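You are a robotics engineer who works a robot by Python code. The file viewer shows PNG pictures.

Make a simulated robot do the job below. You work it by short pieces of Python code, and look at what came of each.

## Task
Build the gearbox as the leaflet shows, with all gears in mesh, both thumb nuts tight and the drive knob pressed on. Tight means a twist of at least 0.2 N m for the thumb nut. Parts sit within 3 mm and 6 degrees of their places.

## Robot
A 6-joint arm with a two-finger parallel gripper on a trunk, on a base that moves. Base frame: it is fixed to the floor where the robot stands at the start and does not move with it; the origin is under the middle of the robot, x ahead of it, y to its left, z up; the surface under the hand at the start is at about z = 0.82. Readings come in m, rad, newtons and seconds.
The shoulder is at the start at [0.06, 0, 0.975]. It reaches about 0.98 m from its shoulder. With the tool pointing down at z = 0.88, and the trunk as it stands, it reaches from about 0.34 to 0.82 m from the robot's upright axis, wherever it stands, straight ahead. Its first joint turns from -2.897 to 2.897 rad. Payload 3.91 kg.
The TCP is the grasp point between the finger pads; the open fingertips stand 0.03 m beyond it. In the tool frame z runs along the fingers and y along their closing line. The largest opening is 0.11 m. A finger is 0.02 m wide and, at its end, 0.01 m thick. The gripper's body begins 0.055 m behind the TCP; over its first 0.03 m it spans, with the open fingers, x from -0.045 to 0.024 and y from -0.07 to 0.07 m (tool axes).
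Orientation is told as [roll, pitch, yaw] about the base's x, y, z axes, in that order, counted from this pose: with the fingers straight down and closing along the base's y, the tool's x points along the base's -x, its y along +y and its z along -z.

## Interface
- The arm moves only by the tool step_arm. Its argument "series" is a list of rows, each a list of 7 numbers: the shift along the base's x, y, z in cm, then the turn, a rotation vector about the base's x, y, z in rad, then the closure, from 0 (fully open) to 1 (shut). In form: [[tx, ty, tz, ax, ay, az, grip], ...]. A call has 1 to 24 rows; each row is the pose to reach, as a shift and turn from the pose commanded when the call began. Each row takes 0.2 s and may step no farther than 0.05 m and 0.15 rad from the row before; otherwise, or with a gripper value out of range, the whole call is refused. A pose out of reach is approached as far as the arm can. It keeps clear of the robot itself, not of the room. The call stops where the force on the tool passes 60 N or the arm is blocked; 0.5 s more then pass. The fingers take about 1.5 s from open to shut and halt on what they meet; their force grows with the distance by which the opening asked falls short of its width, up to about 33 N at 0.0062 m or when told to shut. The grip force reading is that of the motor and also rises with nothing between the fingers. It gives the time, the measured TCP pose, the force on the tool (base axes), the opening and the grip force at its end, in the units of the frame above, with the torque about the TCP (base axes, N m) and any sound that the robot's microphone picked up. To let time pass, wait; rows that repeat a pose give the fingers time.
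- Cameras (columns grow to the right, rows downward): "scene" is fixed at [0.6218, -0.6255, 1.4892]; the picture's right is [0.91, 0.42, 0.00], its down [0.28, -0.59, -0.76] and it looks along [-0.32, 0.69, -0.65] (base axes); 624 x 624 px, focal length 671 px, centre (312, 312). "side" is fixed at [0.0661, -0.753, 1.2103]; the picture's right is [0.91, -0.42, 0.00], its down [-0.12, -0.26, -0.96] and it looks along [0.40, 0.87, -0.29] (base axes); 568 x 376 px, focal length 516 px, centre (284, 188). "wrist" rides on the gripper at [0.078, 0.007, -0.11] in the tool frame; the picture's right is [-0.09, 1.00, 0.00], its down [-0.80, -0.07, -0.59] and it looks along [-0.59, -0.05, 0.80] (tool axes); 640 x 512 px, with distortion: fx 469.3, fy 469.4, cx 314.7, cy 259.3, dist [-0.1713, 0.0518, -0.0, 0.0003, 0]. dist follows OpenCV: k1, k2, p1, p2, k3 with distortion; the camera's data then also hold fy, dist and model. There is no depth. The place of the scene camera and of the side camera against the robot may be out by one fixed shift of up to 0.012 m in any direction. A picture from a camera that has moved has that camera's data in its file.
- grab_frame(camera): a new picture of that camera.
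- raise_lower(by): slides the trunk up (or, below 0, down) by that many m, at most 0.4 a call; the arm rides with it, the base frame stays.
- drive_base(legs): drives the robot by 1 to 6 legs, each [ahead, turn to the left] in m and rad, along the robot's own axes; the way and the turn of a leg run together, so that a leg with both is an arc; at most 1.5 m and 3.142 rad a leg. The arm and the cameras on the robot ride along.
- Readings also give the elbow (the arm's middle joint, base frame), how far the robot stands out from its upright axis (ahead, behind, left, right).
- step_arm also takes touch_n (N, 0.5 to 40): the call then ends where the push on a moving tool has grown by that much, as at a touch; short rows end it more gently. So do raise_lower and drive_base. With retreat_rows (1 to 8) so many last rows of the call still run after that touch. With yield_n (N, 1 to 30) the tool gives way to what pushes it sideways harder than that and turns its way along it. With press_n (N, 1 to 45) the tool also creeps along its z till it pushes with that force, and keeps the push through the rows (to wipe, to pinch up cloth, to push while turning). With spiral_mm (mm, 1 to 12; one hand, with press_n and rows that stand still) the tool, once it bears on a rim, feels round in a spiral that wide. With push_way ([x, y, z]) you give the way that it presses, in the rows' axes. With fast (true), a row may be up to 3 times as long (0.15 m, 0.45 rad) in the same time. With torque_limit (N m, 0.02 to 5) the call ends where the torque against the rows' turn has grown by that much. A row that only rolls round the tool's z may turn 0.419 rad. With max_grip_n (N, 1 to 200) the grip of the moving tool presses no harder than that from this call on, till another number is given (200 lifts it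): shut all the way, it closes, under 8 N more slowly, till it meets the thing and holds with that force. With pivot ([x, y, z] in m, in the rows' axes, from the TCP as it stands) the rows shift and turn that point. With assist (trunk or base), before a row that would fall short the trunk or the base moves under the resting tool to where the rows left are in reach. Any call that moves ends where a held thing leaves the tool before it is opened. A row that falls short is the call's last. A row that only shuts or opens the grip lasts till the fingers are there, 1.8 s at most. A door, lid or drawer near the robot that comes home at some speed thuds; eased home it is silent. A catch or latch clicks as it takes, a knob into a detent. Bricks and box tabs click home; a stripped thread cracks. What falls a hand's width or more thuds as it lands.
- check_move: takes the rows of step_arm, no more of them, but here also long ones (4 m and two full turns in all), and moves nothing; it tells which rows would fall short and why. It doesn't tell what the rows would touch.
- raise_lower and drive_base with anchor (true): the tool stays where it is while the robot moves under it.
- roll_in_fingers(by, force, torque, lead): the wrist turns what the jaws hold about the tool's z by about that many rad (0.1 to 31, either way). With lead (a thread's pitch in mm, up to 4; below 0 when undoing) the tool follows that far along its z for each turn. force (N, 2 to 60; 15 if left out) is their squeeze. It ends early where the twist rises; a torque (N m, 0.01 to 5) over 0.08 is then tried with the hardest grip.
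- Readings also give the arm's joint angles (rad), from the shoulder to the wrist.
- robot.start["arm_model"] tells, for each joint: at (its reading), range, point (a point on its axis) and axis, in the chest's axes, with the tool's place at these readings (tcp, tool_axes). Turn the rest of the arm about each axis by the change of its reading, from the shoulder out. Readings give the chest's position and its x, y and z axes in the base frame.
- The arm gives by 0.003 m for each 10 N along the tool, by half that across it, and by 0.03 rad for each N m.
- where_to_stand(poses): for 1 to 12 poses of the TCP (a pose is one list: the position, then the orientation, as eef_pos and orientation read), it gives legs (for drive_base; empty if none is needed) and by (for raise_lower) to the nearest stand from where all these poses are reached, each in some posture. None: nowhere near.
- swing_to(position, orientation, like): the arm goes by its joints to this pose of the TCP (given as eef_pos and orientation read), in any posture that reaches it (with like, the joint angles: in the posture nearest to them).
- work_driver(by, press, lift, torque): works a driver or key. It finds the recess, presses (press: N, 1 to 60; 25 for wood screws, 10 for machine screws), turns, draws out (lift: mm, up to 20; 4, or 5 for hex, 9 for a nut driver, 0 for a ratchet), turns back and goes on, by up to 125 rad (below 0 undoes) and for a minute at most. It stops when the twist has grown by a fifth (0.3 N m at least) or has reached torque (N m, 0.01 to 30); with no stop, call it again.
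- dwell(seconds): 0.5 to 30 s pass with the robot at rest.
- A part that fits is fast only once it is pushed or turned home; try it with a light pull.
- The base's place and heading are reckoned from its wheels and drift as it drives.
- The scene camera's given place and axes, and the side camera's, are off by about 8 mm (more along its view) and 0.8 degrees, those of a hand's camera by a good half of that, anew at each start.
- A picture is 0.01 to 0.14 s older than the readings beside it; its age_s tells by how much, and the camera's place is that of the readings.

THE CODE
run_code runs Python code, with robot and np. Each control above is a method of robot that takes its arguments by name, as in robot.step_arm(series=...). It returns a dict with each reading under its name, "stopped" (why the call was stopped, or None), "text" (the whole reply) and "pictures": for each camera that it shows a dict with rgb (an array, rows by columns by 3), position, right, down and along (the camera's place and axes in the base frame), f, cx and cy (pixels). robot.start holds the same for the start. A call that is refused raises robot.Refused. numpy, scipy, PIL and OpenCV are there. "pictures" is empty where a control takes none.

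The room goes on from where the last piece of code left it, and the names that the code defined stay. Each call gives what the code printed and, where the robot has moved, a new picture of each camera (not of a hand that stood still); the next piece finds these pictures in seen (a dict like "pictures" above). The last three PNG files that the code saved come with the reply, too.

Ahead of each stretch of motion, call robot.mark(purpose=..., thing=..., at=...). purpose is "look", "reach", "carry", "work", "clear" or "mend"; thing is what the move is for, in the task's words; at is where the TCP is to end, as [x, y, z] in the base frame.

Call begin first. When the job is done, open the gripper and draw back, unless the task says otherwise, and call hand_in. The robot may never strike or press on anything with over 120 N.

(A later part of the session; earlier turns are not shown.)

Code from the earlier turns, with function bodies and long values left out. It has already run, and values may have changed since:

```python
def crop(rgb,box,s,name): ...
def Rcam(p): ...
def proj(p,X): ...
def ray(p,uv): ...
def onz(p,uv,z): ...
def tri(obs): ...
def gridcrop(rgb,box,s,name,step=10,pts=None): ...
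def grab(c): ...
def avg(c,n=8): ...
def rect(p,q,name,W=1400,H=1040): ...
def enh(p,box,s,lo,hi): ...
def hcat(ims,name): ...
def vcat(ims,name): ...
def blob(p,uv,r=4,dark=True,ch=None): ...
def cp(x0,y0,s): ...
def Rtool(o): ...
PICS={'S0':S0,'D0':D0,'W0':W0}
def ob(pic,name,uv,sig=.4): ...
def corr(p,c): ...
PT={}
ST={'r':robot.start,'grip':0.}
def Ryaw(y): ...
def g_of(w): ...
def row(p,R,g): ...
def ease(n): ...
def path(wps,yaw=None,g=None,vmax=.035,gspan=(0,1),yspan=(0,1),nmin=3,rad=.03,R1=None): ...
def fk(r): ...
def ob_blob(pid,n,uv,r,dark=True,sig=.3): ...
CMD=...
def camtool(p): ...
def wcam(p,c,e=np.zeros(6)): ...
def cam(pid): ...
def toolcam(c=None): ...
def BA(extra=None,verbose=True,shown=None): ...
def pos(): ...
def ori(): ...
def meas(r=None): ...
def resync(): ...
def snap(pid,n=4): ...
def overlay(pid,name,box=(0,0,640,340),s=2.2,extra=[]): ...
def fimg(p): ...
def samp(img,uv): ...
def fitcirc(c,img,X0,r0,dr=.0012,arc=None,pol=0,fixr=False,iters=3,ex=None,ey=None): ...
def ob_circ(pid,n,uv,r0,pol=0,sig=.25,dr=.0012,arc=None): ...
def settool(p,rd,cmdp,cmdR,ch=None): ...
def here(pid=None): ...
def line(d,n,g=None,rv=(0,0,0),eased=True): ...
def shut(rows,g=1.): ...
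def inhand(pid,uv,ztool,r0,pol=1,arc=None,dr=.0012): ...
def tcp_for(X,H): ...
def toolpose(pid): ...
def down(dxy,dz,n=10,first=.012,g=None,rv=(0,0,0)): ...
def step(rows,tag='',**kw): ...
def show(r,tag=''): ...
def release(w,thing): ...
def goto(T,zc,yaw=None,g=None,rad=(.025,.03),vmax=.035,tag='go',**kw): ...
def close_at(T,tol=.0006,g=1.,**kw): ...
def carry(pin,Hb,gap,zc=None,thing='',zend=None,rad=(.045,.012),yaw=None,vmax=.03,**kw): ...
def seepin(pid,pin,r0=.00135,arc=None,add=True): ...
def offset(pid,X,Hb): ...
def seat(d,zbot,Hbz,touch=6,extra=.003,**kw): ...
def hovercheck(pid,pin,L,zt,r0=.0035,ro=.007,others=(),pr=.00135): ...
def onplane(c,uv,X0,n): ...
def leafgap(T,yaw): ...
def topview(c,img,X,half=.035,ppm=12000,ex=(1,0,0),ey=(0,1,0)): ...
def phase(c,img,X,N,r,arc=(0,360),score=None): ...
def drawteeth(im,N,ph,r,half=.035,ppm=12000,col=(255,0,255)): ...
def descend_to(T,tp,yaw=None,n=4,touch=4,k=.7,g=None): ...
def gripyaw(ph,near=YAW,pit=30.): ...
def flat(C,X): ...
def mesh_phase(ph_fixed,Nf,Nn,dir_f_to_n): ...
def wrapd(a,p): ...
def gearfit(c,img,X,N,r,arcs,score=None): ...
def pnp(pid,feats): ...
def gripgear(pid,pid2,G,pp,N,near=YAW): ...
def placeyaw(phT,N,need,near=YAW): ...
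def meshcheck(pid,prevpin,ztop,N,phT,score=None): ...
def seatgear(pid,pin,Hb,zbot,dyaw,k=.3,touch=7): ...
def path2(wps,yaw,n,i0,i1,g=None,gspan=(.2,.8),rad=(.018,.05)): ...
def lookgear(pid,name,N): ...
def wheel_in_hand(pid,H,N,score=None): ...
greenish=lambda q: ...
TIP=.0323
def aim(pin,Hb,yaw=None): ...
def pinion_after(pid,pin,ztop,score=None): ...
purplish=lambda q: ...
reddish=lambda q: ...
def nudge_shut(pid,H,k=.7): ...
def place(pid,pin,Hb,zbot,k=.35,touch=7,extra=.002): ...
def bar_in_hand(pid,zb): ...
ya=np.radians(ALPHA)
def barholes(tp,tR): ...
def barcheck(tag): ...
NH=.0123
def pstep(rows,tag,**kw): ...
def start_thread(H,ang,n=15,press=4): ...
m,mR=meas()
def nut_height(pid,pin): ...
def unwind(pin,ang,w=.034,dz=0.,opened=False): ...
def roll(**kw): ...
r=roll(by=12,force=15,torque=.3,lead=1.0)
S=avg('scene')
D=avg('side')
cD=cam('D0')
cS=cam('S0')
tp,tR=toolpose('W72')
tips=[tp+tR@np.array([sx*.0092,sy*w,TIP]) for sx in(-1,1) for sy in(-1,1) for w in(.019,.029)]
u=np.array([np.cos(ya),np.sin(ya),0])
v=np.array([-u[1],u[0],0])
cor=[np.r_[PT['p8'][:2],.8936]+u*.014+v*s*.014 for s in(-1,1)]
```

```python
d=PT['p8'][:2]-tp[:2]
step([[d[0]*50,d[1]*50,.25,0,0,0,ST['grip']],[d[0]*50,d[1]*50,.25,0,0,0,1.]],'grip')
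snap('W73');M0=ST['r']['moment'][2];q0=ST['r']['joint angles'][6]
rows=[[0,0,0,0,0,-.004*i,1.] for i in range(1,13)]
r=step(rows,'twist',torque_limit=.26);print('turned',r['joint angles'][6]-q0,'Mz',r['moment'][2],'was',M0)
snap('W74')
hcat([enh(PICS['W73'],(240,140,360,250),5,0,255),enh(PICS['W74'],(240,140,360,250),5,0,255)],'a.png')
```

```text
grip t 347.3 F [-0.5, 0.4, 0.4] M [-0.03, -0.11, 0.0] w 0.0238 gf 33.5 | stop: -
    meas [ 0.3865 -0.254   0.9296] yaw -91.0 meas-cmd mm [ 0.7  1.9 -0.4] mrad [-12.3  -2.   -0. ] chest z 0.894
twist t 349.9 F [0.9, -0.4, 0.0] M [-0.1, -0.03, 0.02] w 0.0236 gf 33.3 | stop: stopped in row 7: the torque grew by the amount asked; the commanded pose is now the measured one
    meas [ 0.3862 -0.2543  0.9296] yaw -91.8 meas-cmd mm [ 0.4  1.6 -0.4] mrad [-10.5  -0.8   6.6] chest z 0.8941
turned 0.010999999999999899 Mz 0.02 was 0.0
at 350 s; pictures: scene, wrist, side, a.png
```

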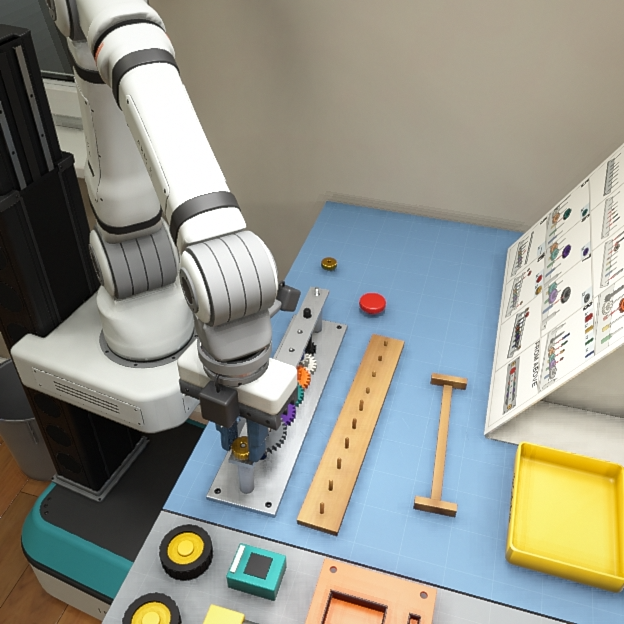

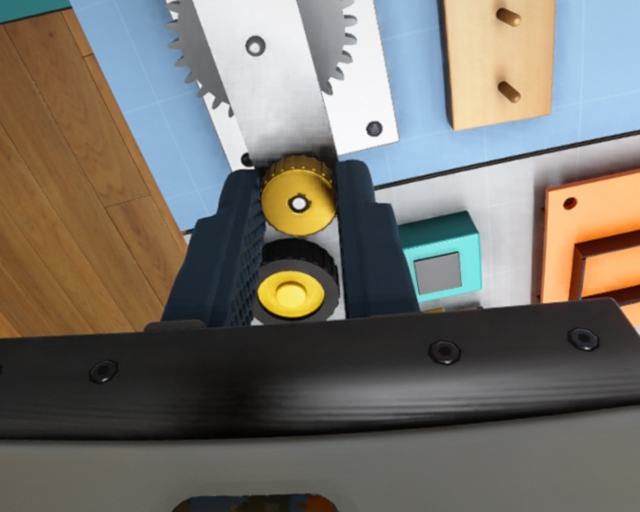

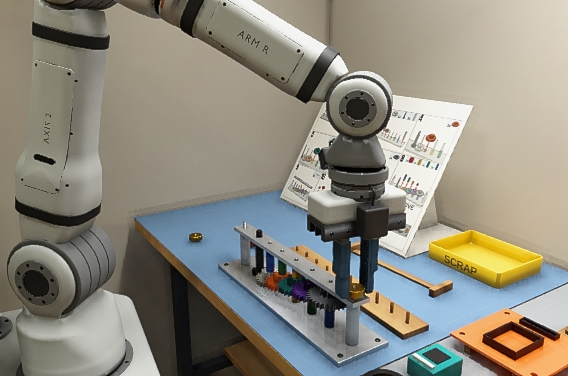

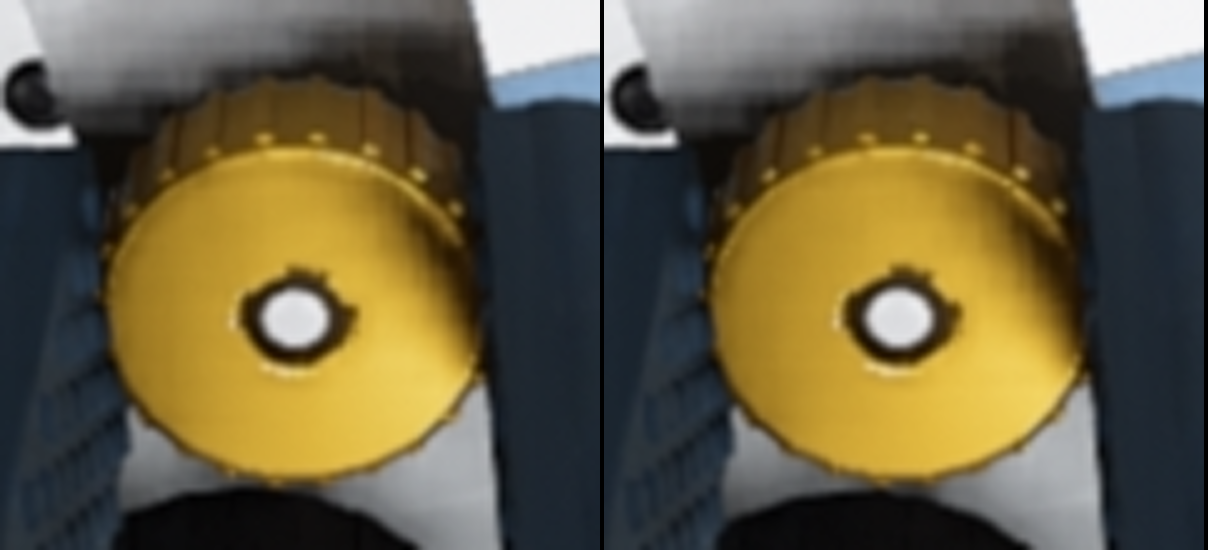

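```python
print(PT)
print(pos(),ori())
```

```text
{'b1': array([ 0.4663, -0.1573,  0.8688]), 'b2': array([ 0.4701, -0.1889,  0.8687]), 'g1': array([ 0.4585, -0.0939,  0.8589]), 'g2': array([ 0.4623, -0.1256,  0.8588]), 'h1': array([0.5443, 0.0502, 0.839 ]), 'h2': array([0.5535, 0.0031, 0.839 ]), 'h3': array([ 0.5601, -0.0303,  0.839 ]), 'h4': array([ 0.5671, -0.0655,  0.839 ]), 'h5': array([ 0.5743, -0.1027,  0.839 ]), 'h6': array([ 0.582 , -0.1418,  0.839 ]), 'h8': array([ 0.5992, -0.2298,  0.8389]), 'p1': array([0.3474, 0.0278, 0.906 ]), 'p2': array([ 0.3539, -0.0199,  0.8623]), 'p3': array([ 0.3585, -0.0537,  0.8965]), 'p4': array([ 0.3633, -0.0892,  0.8964]), 'p5': array([ 0.3684, -0.1268,  0.8963]), 'p6': array([ 0.3738, -0.1665,  0.8964]), 'p7': array([ 0.3794, -0.2079,  0.8965]), 'p8': array([ 0.3858, -0.2555,  0.9059]), 'r1': array([ 0.4608, -0.0318,  0.8382]), 'r2': array([ 0.4607, -0.0546,  0.8383]), 's1': array([ 0.474 , -0.2206,  0.8891]), 's2': array([ 0.4778, -0.2523,  0.8891]), 'sA': array([0.3149, 0.0374, 0.8275]), 'sB': array([0.3761, 0.0457, 0.8276]), 'sC': array([ 0.357 , -0.2732,  0.8275]), 'sD': array([ 0.4183, -0.265 ,  0.8275]), 'y1': array([0.4567, 0.0337, 0.8484]), 'y2': array([ 0.4613, -0.005 ,  0.8483]), 'y1peg': array([0.4423, 0.0324, 0.8341]), 'y2peg': array([0.4461, 0.0004, 0.8345]), 'r1peg': array([ 0.4499, -0.0327,  0.8369]), 'r2peg': array([ 0.4537, -0.0645,  0.837 ]), 'g1n': array([ 0.4639, -0.0912,  0.859 ]), 'b2n': array([ 0.4724, -0.1864,  0.869 ]), 'y1n': array([0.4661, 0.0361, 0.8479]), 'r1n': array([ 0.468 , -0.0295,  0.8384]), 'r2n': array([ 0.4665, -0.0534,  0.8373]), 's1n': array([ 0.4756, -0.2192,  0.8885]), 's2n': array([ 0.4784, -0.2506,  0.8885]), 'r2pegn': array([ 0.4599, -0.0606,  0.8358]), 'r1pegn': array([ 0.4569, -0.0284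,  0.8358]), 'purple': array([0.3018, 0.3038, 0.8386]), 'teal': array([0.4011, 0.3331, 0.8387]), 'orange': array([0.3817, 0.1825, 0.8388]), 'white': array([0.5255, 0.1349, 0.8387]), 'nutA': array([0.3021, 0.1829, 0.8319]), 'nutB': array([0.4672, 0.0979, 0.832 ]), 'knob': array([0.4038, 0.1105, 0.8376]), 'shaft': array([0.4526, 0.1555, 0.8965]), 'grey': array([0.479 , 0.2504, 0.8387]), 'mid': array([ 0.3658, -0.108 ,  0.906 ])}
[ 0.3858 -0.2559  0.93  ] [ 0.      0.     -1.6082]
at 350 s; pictures: none, as the robot has not moved
```

```python
from PIL import Image
ps=avg('scene',4);pd=avg('side',4)
Image.fromarray(np.clip(ps['rgb'],0,255).astype(np.uint8)).resize((1248,1248),Image.LANCZOS).save('s.png')
Image.fromarray(np.clip(pd['rgb'],0,255).astype(np.uint8)).resize((1136,752),Image.LANCZOS).save('d.png')
print(list(PICS.keys()))
```

```text
['S0', 'D0', 'W0', 'W1', 'W2', 'W3', 'W4', 'W5', 'W6', 'W7', 'W8', 'W9', 'W10', 'S1', 'D1', 'W11', 'S2', 'W12', 'W13', 'W14', 'S4', 'D4', 'W15', 'W16', 'W17', 'W18', 'W19', 'W20', 'W21', 'W22', 'W23', 'W24', 'W25', 'W26', 'W27', 'W28', 'W29', 'W30', 'W31', 'W32', 'W33', 'W34', 'W35', 'W36', 'W37', 'W38', 'W39', 'W40', 'W41', 'W42', 'W43', 'W44', 'W45', 'W46', 'W47', 'W48', 'W49', 'W50', 'W51', 'W52', 'W53', 'W54', 'W55', 'W56', 'W57', 'W58', 'W59', 'W60', 'S7', 'D7', 'W61', 'S61', 'D61', 'W62', 'S62', 'D62', 'W63', 'W64', 'D9', 'W65', 'W66', 'W67', 'W68', 'W69', 'W70', 'W71', 'W72', 'W73', 'W74']
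at 350 s; pictures: s.png, d.png
```

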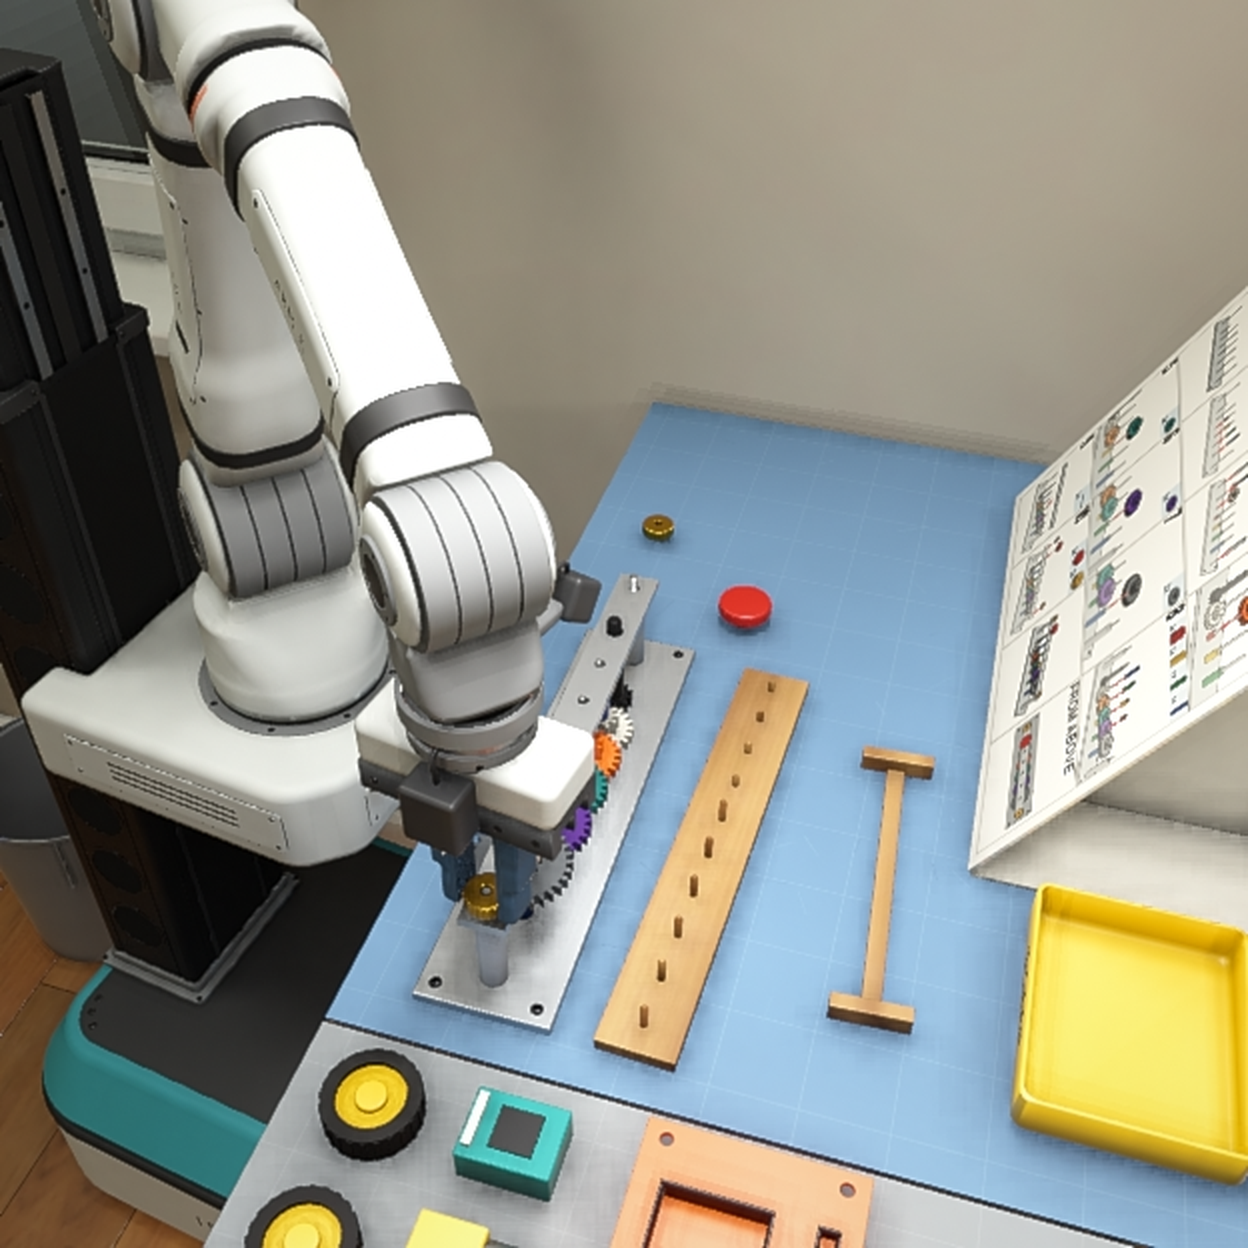

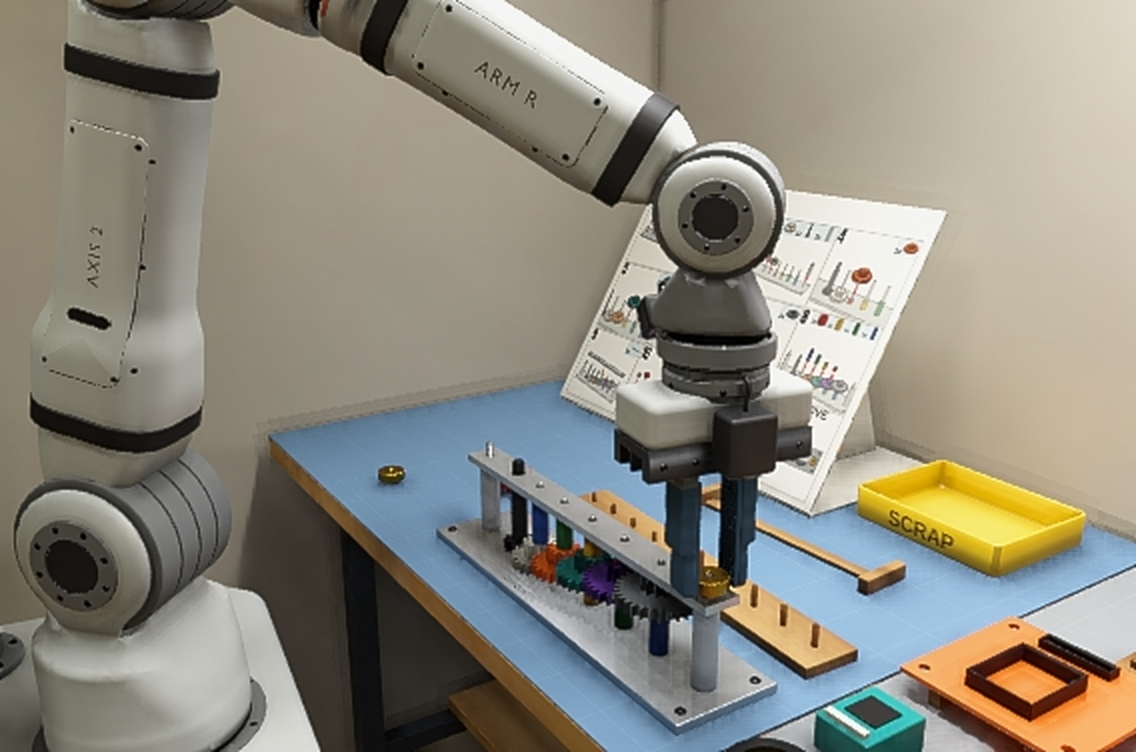

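```python
resync();print(pos(),ori())
A=PT['nutA'];hov=np.array([A[0],A[1]+.0005,.8228+TIP+.022])
p=pos();yaw0=ST['yaw']
rows=path2([[p[0],p[1],.97],[hov[0],hov[1],.97],hov],np.radians(60),24,3,22,g=g_of(.04),gspan=(0,.01),rad=(.02,.06));ST['yaw']=yaw0
print(np.array(rows).round(2))
print(robot.check_move(series=[[float(v) for v in q] for q in rows])['text'])
```

```text
[ 0.3862 -0.2543  0.9296] [ 0.0012 -0.0105 -1.6016]
max step 3.024142572444979 0.1379594646481781
[[ 0.    0.    0.98  0.    0.    0.    0.64]
 [-0.    0.01  2.3   0.    0.    0.    0.64]
 [-0.13  0.7   3.71  0.    0.    0.08  0.64]
 [-0.48  2.51  4.04  0.    0.    0.22  0.64]
 [-0.89  4.63  4.04  0.    0.    0.36  0.64]
 [-1.34  6.96  4.04  0.    0.    0.5   0.64]
 [-1.82  9.47  4.04  0.    0.    0.63  0.64]
 [-2.33 12.14  4.04  0.    0.    0.77  0.64]
 [-2.87 14.93  4.04  0.    0.    0.91  0.64]
 [-3.42 17.81  4.04  0.    0.    1.05  0.64]
 [-3.99 20.74  4.04  0.    0.    1.19  0.64]
 [-4.56 23.71  4.04  0.    0.    1.32  0.64]
 [-5.13 26.68  4.04  0.    0.    1.46  0.64]
 [-5.69 29.62  4.04  0.    0.    1.6   0.64]
 [-6.25 32.5   4.04  0.    0.    1.74  0.64]
 [-6.78 35.29  4.04  0.    0.    1.88  0.64]
 [-7.29 37.96  4.04  0.    0.    2.01  0.64]
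 [-7.77 40.43  3.66  0.    0.    2.15  0.64]
 [-8.15 42.38  2.42  0.    0.    2.29  0.64]
 [-8.34 43.41  0.56  0.    0.    2.43  0.64]
 [-8.4  43.73 -1.31  0.    0.    2.57  0.64]
 [-8.41 43.76 -2.95  0.    0.    2.65  0.64]
 [-8.41 43.76 -4.27  0.    0.    2.65  0.64]
 [-8.41 43.76 -5.25  0.    0.    2.65  0.64]]
every row is in reach
at 350 s; pictures: scene, wrist, side
```

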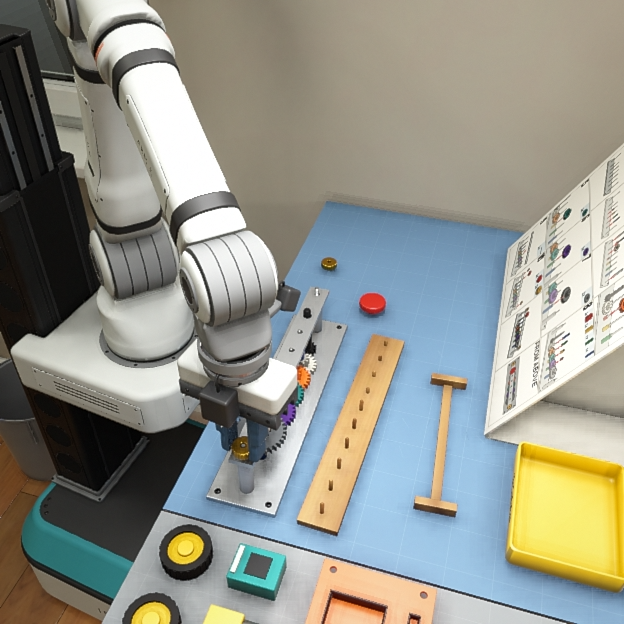

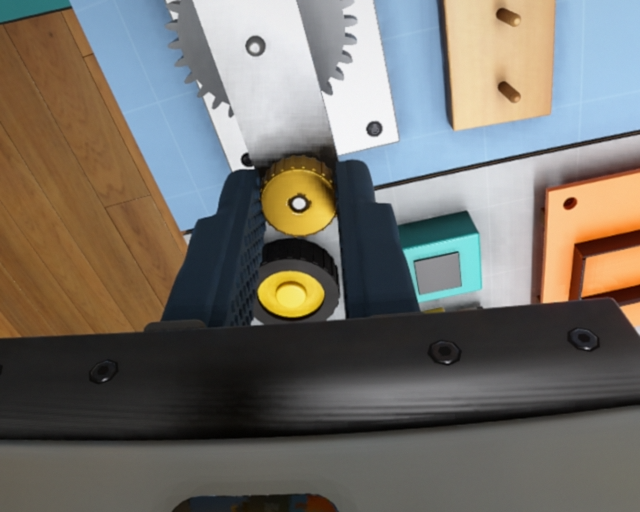

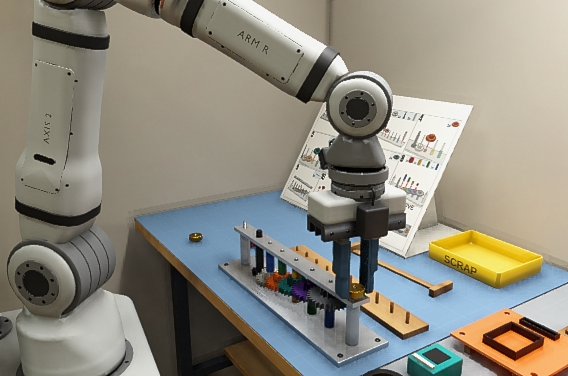

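```python
def level(rows):
    y0=ori()[2]
    for q in rows:
        rv=(Ryaw(y0+q[5])*CMD['R'].inv()).as_rotvec();assert abs(rv[2]-q[5])<.05,(rv,q);q[3:6]=list(rv)
    return rows
release(.04,'thumb nut')
robot.mark(purpose='reach',thing='thumb nut',at=[hov[0],hov[1],.8228+TIP])
p=pos()
rows=level(path2([[p[0],p[1],.97],[hov[0],hov[1],.97],hov],np.radians(60),24,3,22,rad=(.02,.06)))
step(rows,'go')
snap('W75');tp,tR=toolpose('W75');print(tp,ori())
zt=tp[2]-.8319
H=inhand('W75',None,zt,.0032,dr=.003);X=tp+tR@H;print(X)
c=toolcam();gridcrop(PICS['W75']['rgb'],(180,60,440,300),4,'a.png',10,proj(c,np.array([H])))
```

```text
open t 350.4 F [0.7, -0.3, 0.4] M [0.01, 0.02, 0.0] w 0.0394 gf 0.0 | stop: -
    ['mean force: [0.16, -0.06, -0.02]']
    meas [ 0.3863 -0.2543  0.929 ] yaw -91.8 meas-cmd mm [ 0.1 -0.1 -0.6] mrad [ 0.9  1.1 -1.4] chest z 0.894
max step 3.024142572444979 0.1379594646481781
go t 355.7 F [-0.8, 0.8, -0.2] M [0.01, 0.02, -0.04] w 0.0394 gf 0.0 | stop: -
    meas [0.3027 0.1839 0.8763] yaw 60.2 meas-cmd mm [ 0.6  0.5 -0.8] mrad [-0.3 -1.1  2.7] chest z 0.894
[0.3028 0.1837 0.8761] [0.     0.     1.0472]
inhand [-0.12  0.41 44.23] r 3.4 err 0.06
[0.3025 0.184  0.8319]
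at 356 s; pictures: scene, wrist, side, a.png
```

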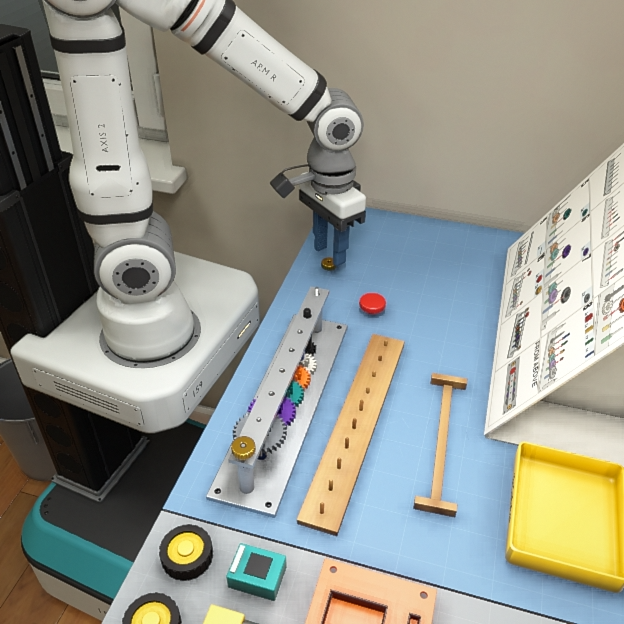

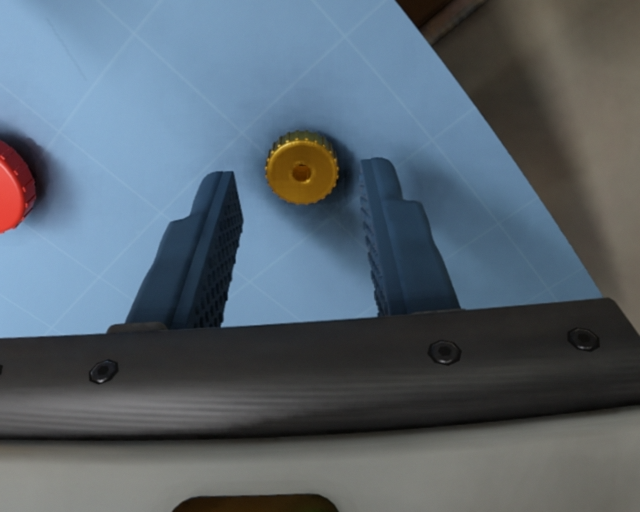

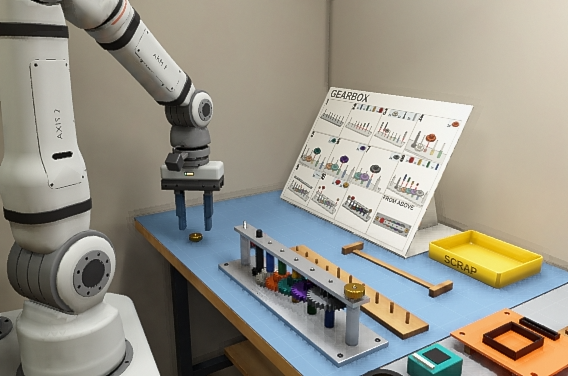

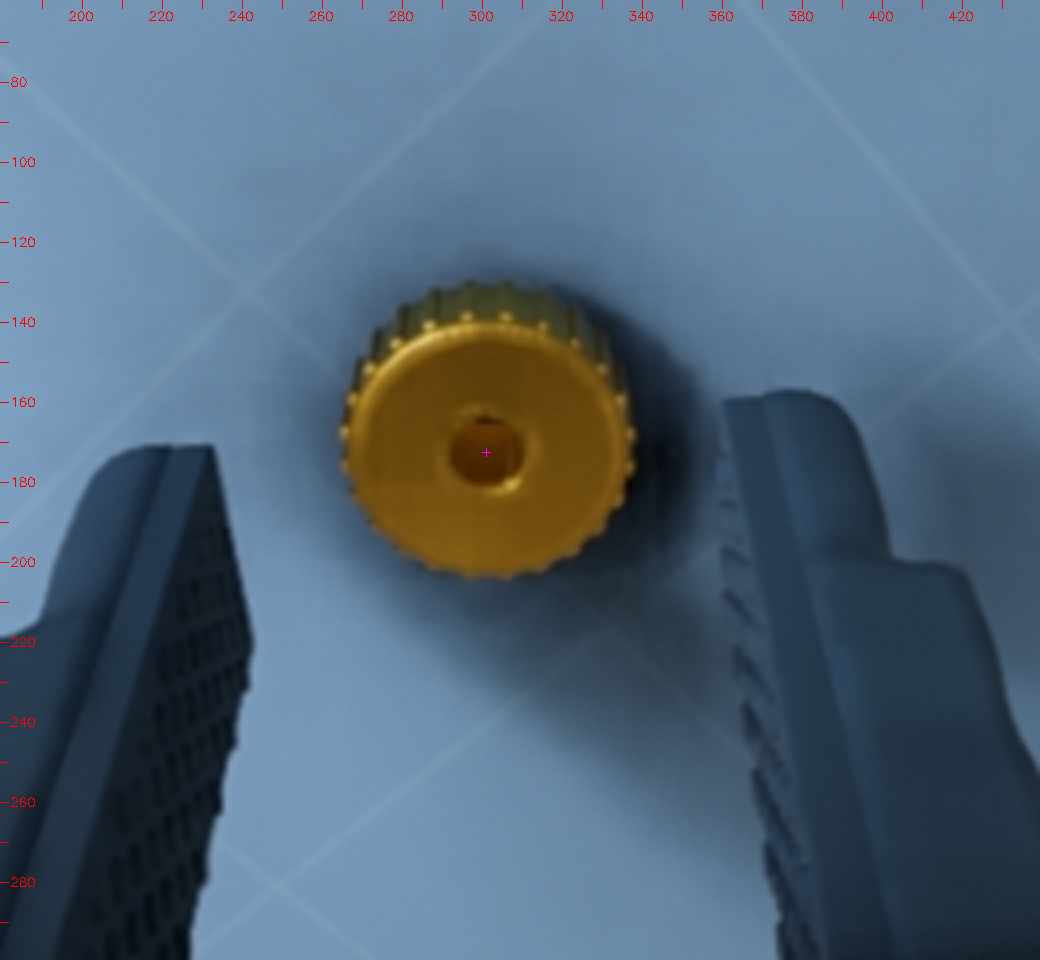

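```python
PT['nutA']=X.copy()
descend_to(np.r_[X[:2],.8228+TIP],tp,None,k=.6)
step([[0,0,0,0,0,0,1.]],'shut')
snap('W76');tp,tR=toolpose('W76');print(tp)
zt=tp[2]-.8319
H=inhand('W76',None,zt,.0032,dr=.002)
gridcrop(PICS['W76']['rgb'],(180,100,440,300),4,'a.png',10,proj(toolcam(),np.array([H])))
```

```text
down t 357.0 F [0.9, 0.9, 0.1] M [0.01, -0.01, 0.01] w 0.0394 gf 0.1 | stop: -
    meas [0.3021 0.1836 0.8564] yaw 60.1 meas-cmd mm [0.2 0.1 0.8] mrad [-0.1 -2.2  1.3] chest z 0.894
shut t 357.8 F [-0.4, -0.9, 2.1] M [0.01, 0.03, -0.03] w 0.0235 gf 32.8 | stop: -
    ['mean force: [-0.13, -0.01, 0.56]']
    meas [0.302  0.1836 0.8566] yaw 60.1 meas-cmd mm [0.1 0.1 1. ] mrad [-0.2 -1.1  1.3] chest z 0.894
[0.3019 0.1836 0.8565]
inhand [ 0.09 -0.1  24.57] r 3.3 err 0.04
at 358 s; pictures: scene, wrist, side, a.png
```

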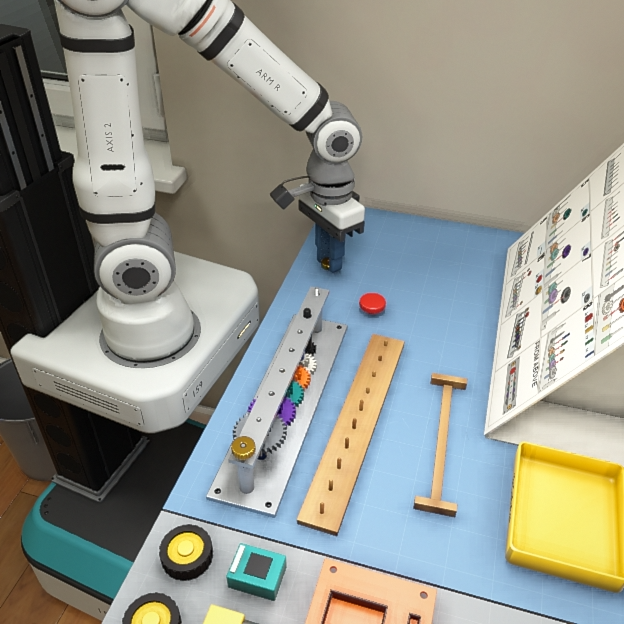

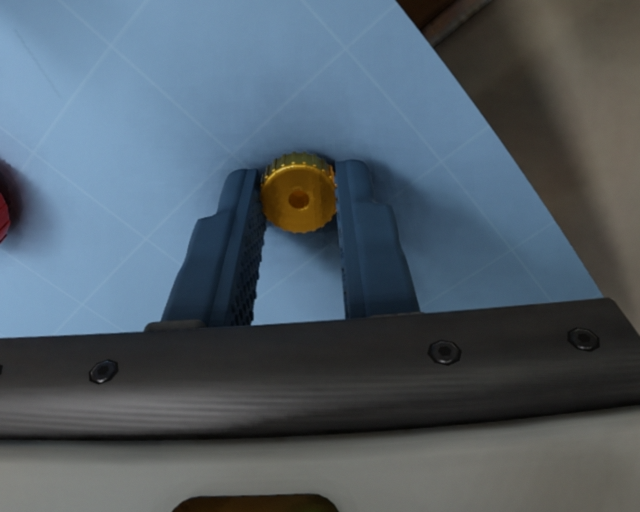

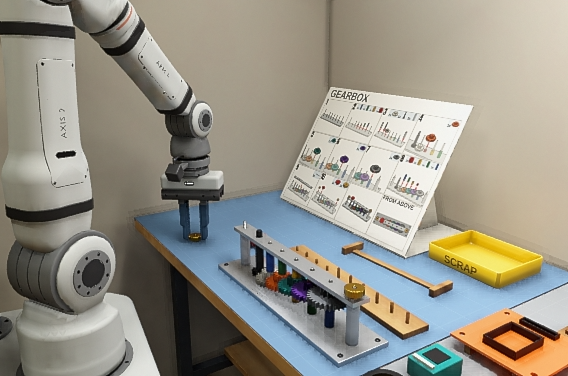

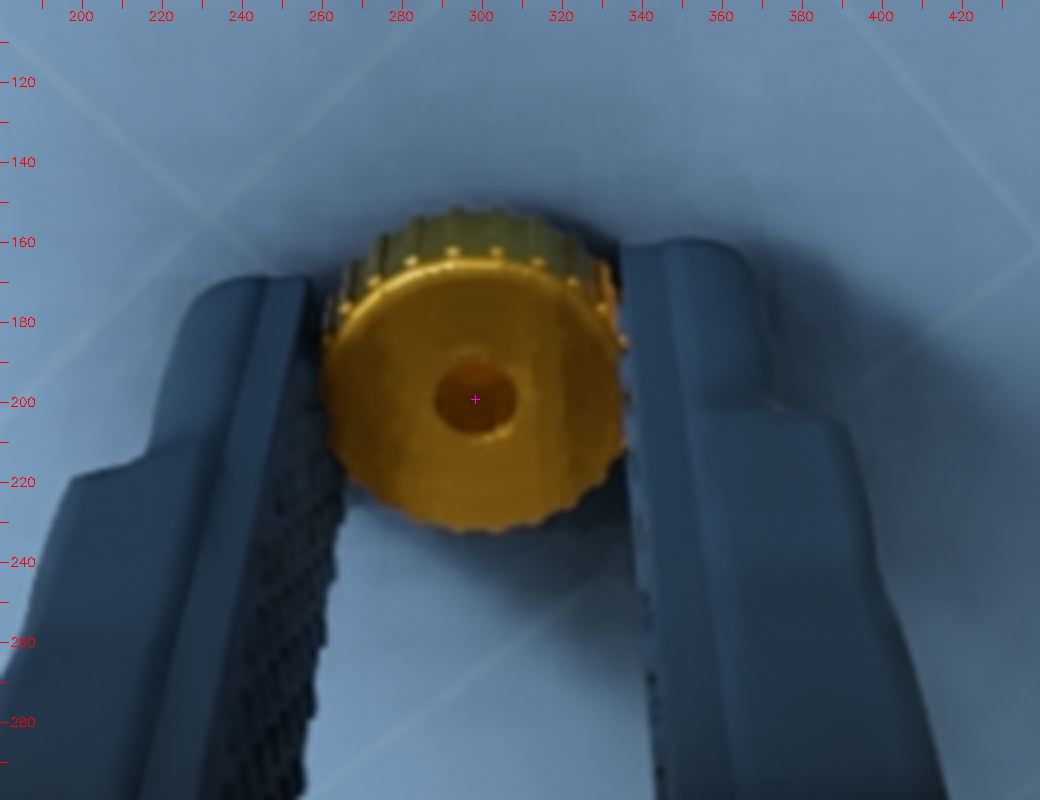

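```python
Hb=H+[0,0,NH];Y3=np.radians(130)
carry('p1',Hb,.009,zc=.966,thing='thumb nut',zend=.931,yaw=Y3,rad=(.05,.012),vmax=.028,yspan=(.08,.9))
snap('W77');print(ST['r']['joint angles'])
pnp('W77',[('sA',.0038,1),('sB',.0038,1)])
H2=inhand('W77',None,H[2],.0032,dr=.002)
d=offset('W77',PT['p1'],Hb);aim('p1',Hb)
overlay('W77','a.png',(0,0,640,340),2.2)
```

```text
carry t 361.3 F [-0.4, 0.2, -0.4] M [-0.02, 0.01, 0.01] w 0.0235 gf 32.9 | stop: -
    meas [0.3469 0.0278 0.9528] yaw 130.1 meas-cmd mm [-0.4 -0.1  0.9] mrad [-2.7  0.1  1.3] chest z 0.894
[-0.098, -0.241, 0.0, 2.283, -0.003, 1.1, -2.171]
W77 pnp [-0.09 -0.97 -0.03 -0.61  0.06  0.19] res [[0.2, -0.1], [-0.1, -0.0]]
inhand [ 0.12 -0.07 24.57] r 3.28 err 0.04
part-pin mm [-0.45 -1.22  9.75]
cmd-want mm [0.  0.2]
at 361 s; pictures: scene, wrist, side, a.png
```

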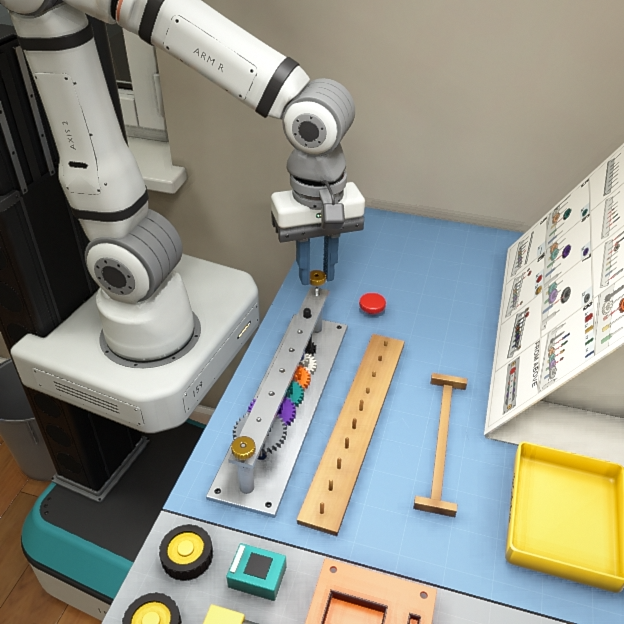

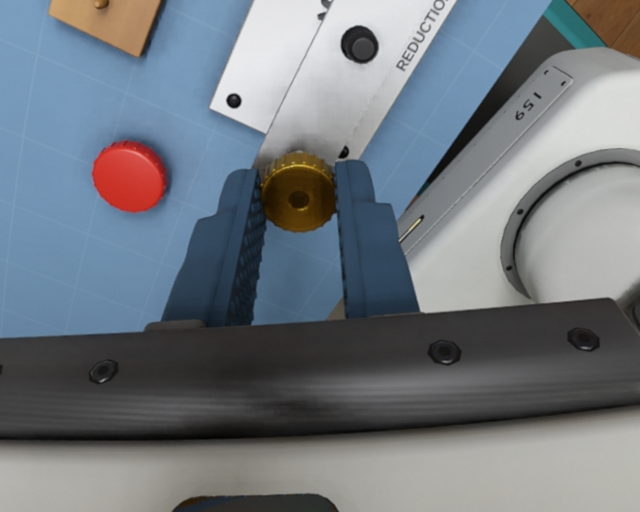

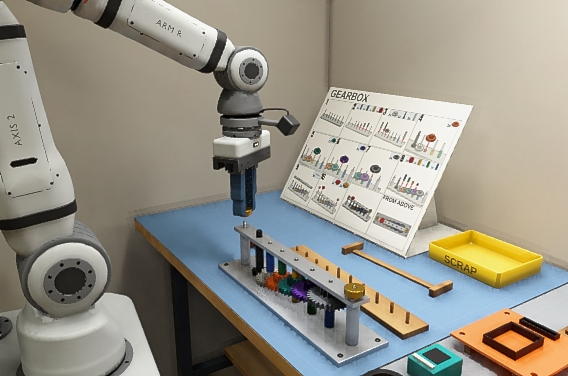

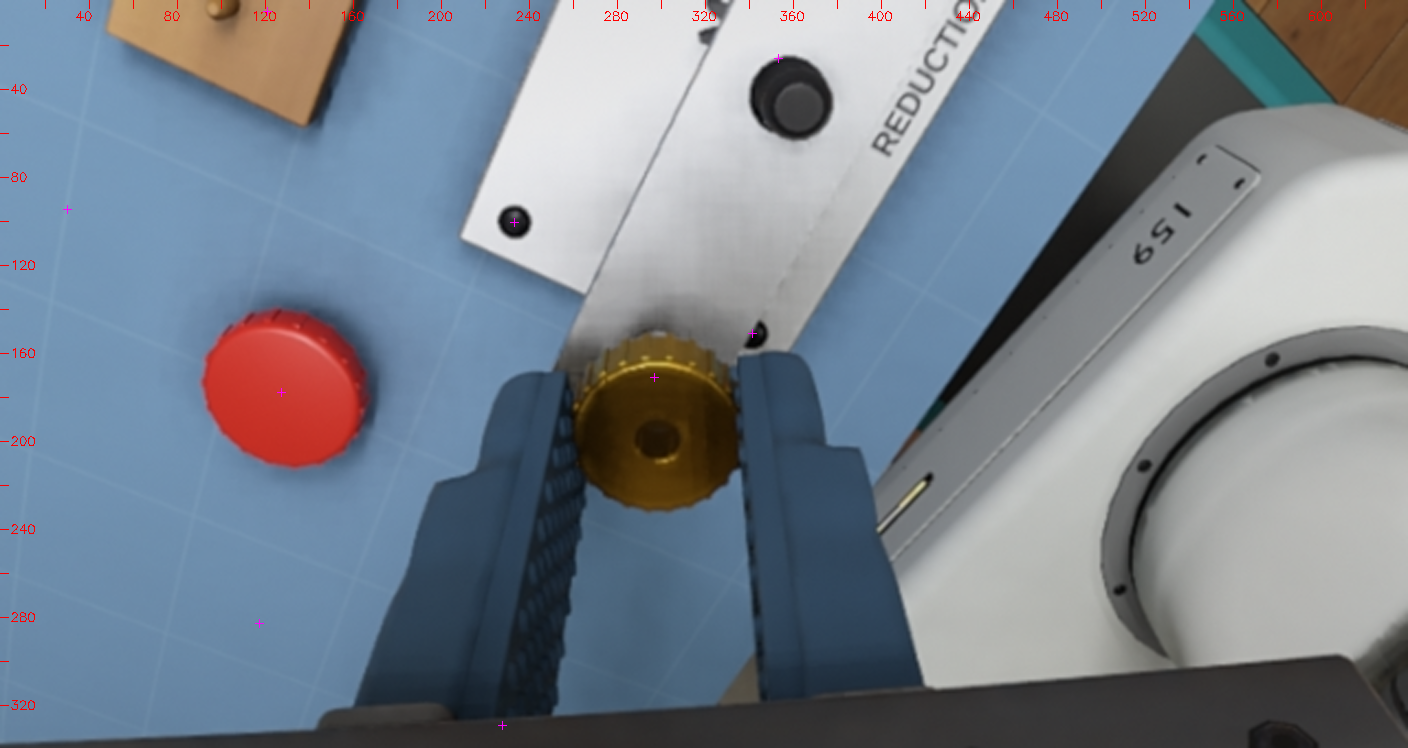

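```python
c=cam('W77');img=fimg(PICS['W77'])
S=np.r_[PT['p2'][:2],.9026]
for r0,pol in[(.0037,-1),(.0035,-1)]:
    X,r_,e=fitcirc(c,img,S,r0,.001,None,pol);print(((X-S)*1000).round(2),r_,e)
S2=np.r_[PT['p2'][:2],.8937]
X,r_,e=fitcirc(c,img,S2,.0062,.0015,[(-130,70)],1);print('hole',((X-S2)*1000).round(2),r_,e)
X,r_,e=fitcirc(c,img,S2,.0062,.0015,None,1);print('hole',((X-S2)*1000).round(2),r_,e)
th=np.linspace(0,2*np.pi,16,endpoint=False);C=np.c_[np.cos(th),np.sin(th),0*th]
gridcrop(PICS['W77']['rgb'],(320,10,400,80),12,'a.png',10,proj(c,np.r_[S+C*.0037,S2+C*.0062,[S]]))
K=PT['knob']
Xk,r_,e=fitcirc(c,img,K,.0195,.003,[(20,200)],0);print('knob',Xk,r_,e)
gridcrop(PICS['W77']['rgb'],(80,120,190,230),9,'b.png',10,proj(c,np.r_[Xk+C*r_,[Xk]]))
```

```text
[-0.18  0.47  0.  ] 0.0035143634321770337 2.6975425193588717e-05
[-0.18  0.47  0.  ] 0.003514364395540466 2.6979252276221072e-05
hole [0.28 1.04 0.  ] 0.0060135409094687125 2.7045809649914234e-05
hole [0.14 1.06 0.  ] 0.006109405322762378 9.993677232096338e-05
knob [0.4033 0.1115 0.8376] 0.019951244419072114 0.0001384341381117024
at 361 s; pictures: a.png, b.png
```

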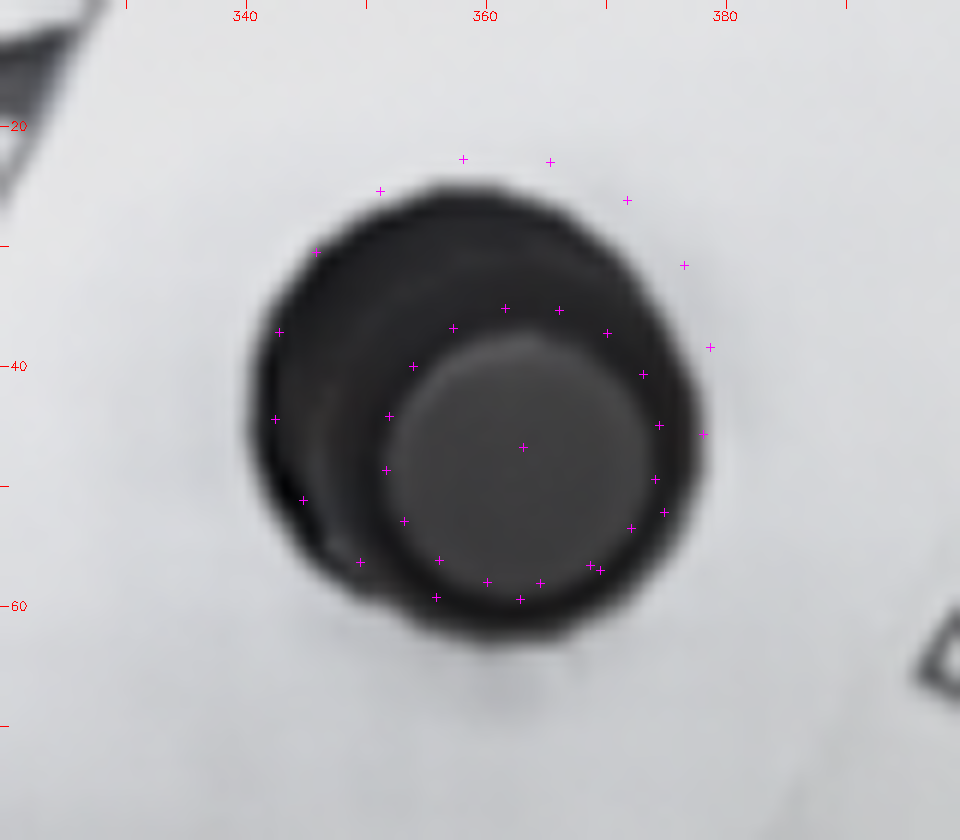

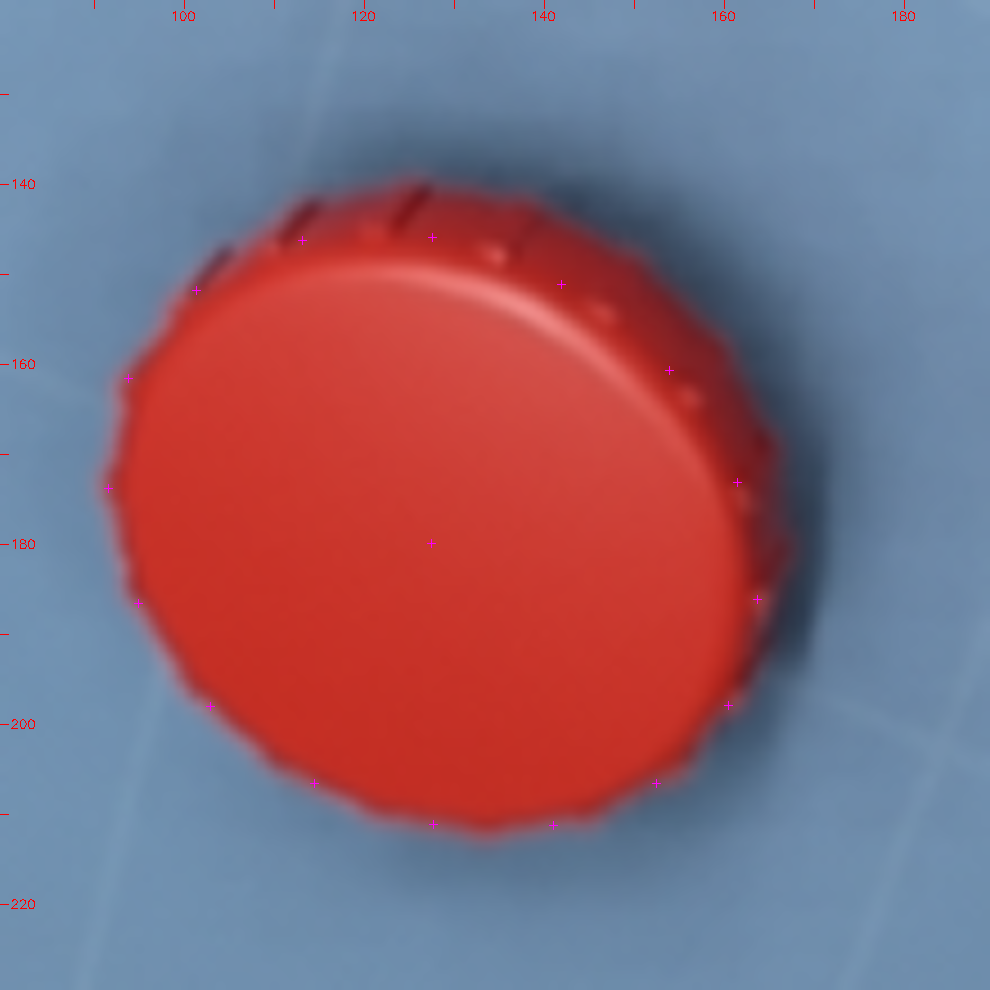

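```python
dx,dy=.0002,.0009
rows=[[dx*100*min(1,(i+1)/2),dy*100*min(1,(i+1)/2),-z*100,0,0,0,1.] for i,z in enumerate([.003,.006,.008,.010,.012,.014,.016,.018])]
step(rows,'down',touch_n=3)
snap('W78');pnp('W78',[('sA',.0038,1),('sB',.0038,1)])
H2=inhand('W78',None,H[2],.0032,dr=.002)
d=offset('W78',PT['p1'],Hb)
overlay('W78','a.png',(140,0,480,300),3.5)
```

```text
down t 363.6 F [1.5, 0.5, 0.2] M [0.01, 0.0, -0.01] w 0.0235 gf 32.9 | stop: stopped in row 8: the force on the tool changed by as much as was asked; the commanded pose now lies on the row's line, as far along as the tool got
    meas [0.3468 0.0286 0.9346] yaw 130.1 meas-cmd mm [-0.7 -0.1  0. ] mrad [-2.   0.2  1. ] chest z 0.894
skip sA 0.002808386928450882 0.00021772384783710734
W78 pnp [ 0.09 -0.46 -0.17 -0.33 -0.03 -0.09] res [[0.0, -0.1]]
inhand [ 0.27 -0.07 24.57] r 3.29 err 0.03
part-pin mm [-0.19  0.27 -8.4 ]
at 364 s; pictures: scene, wrist, side, a.png
```

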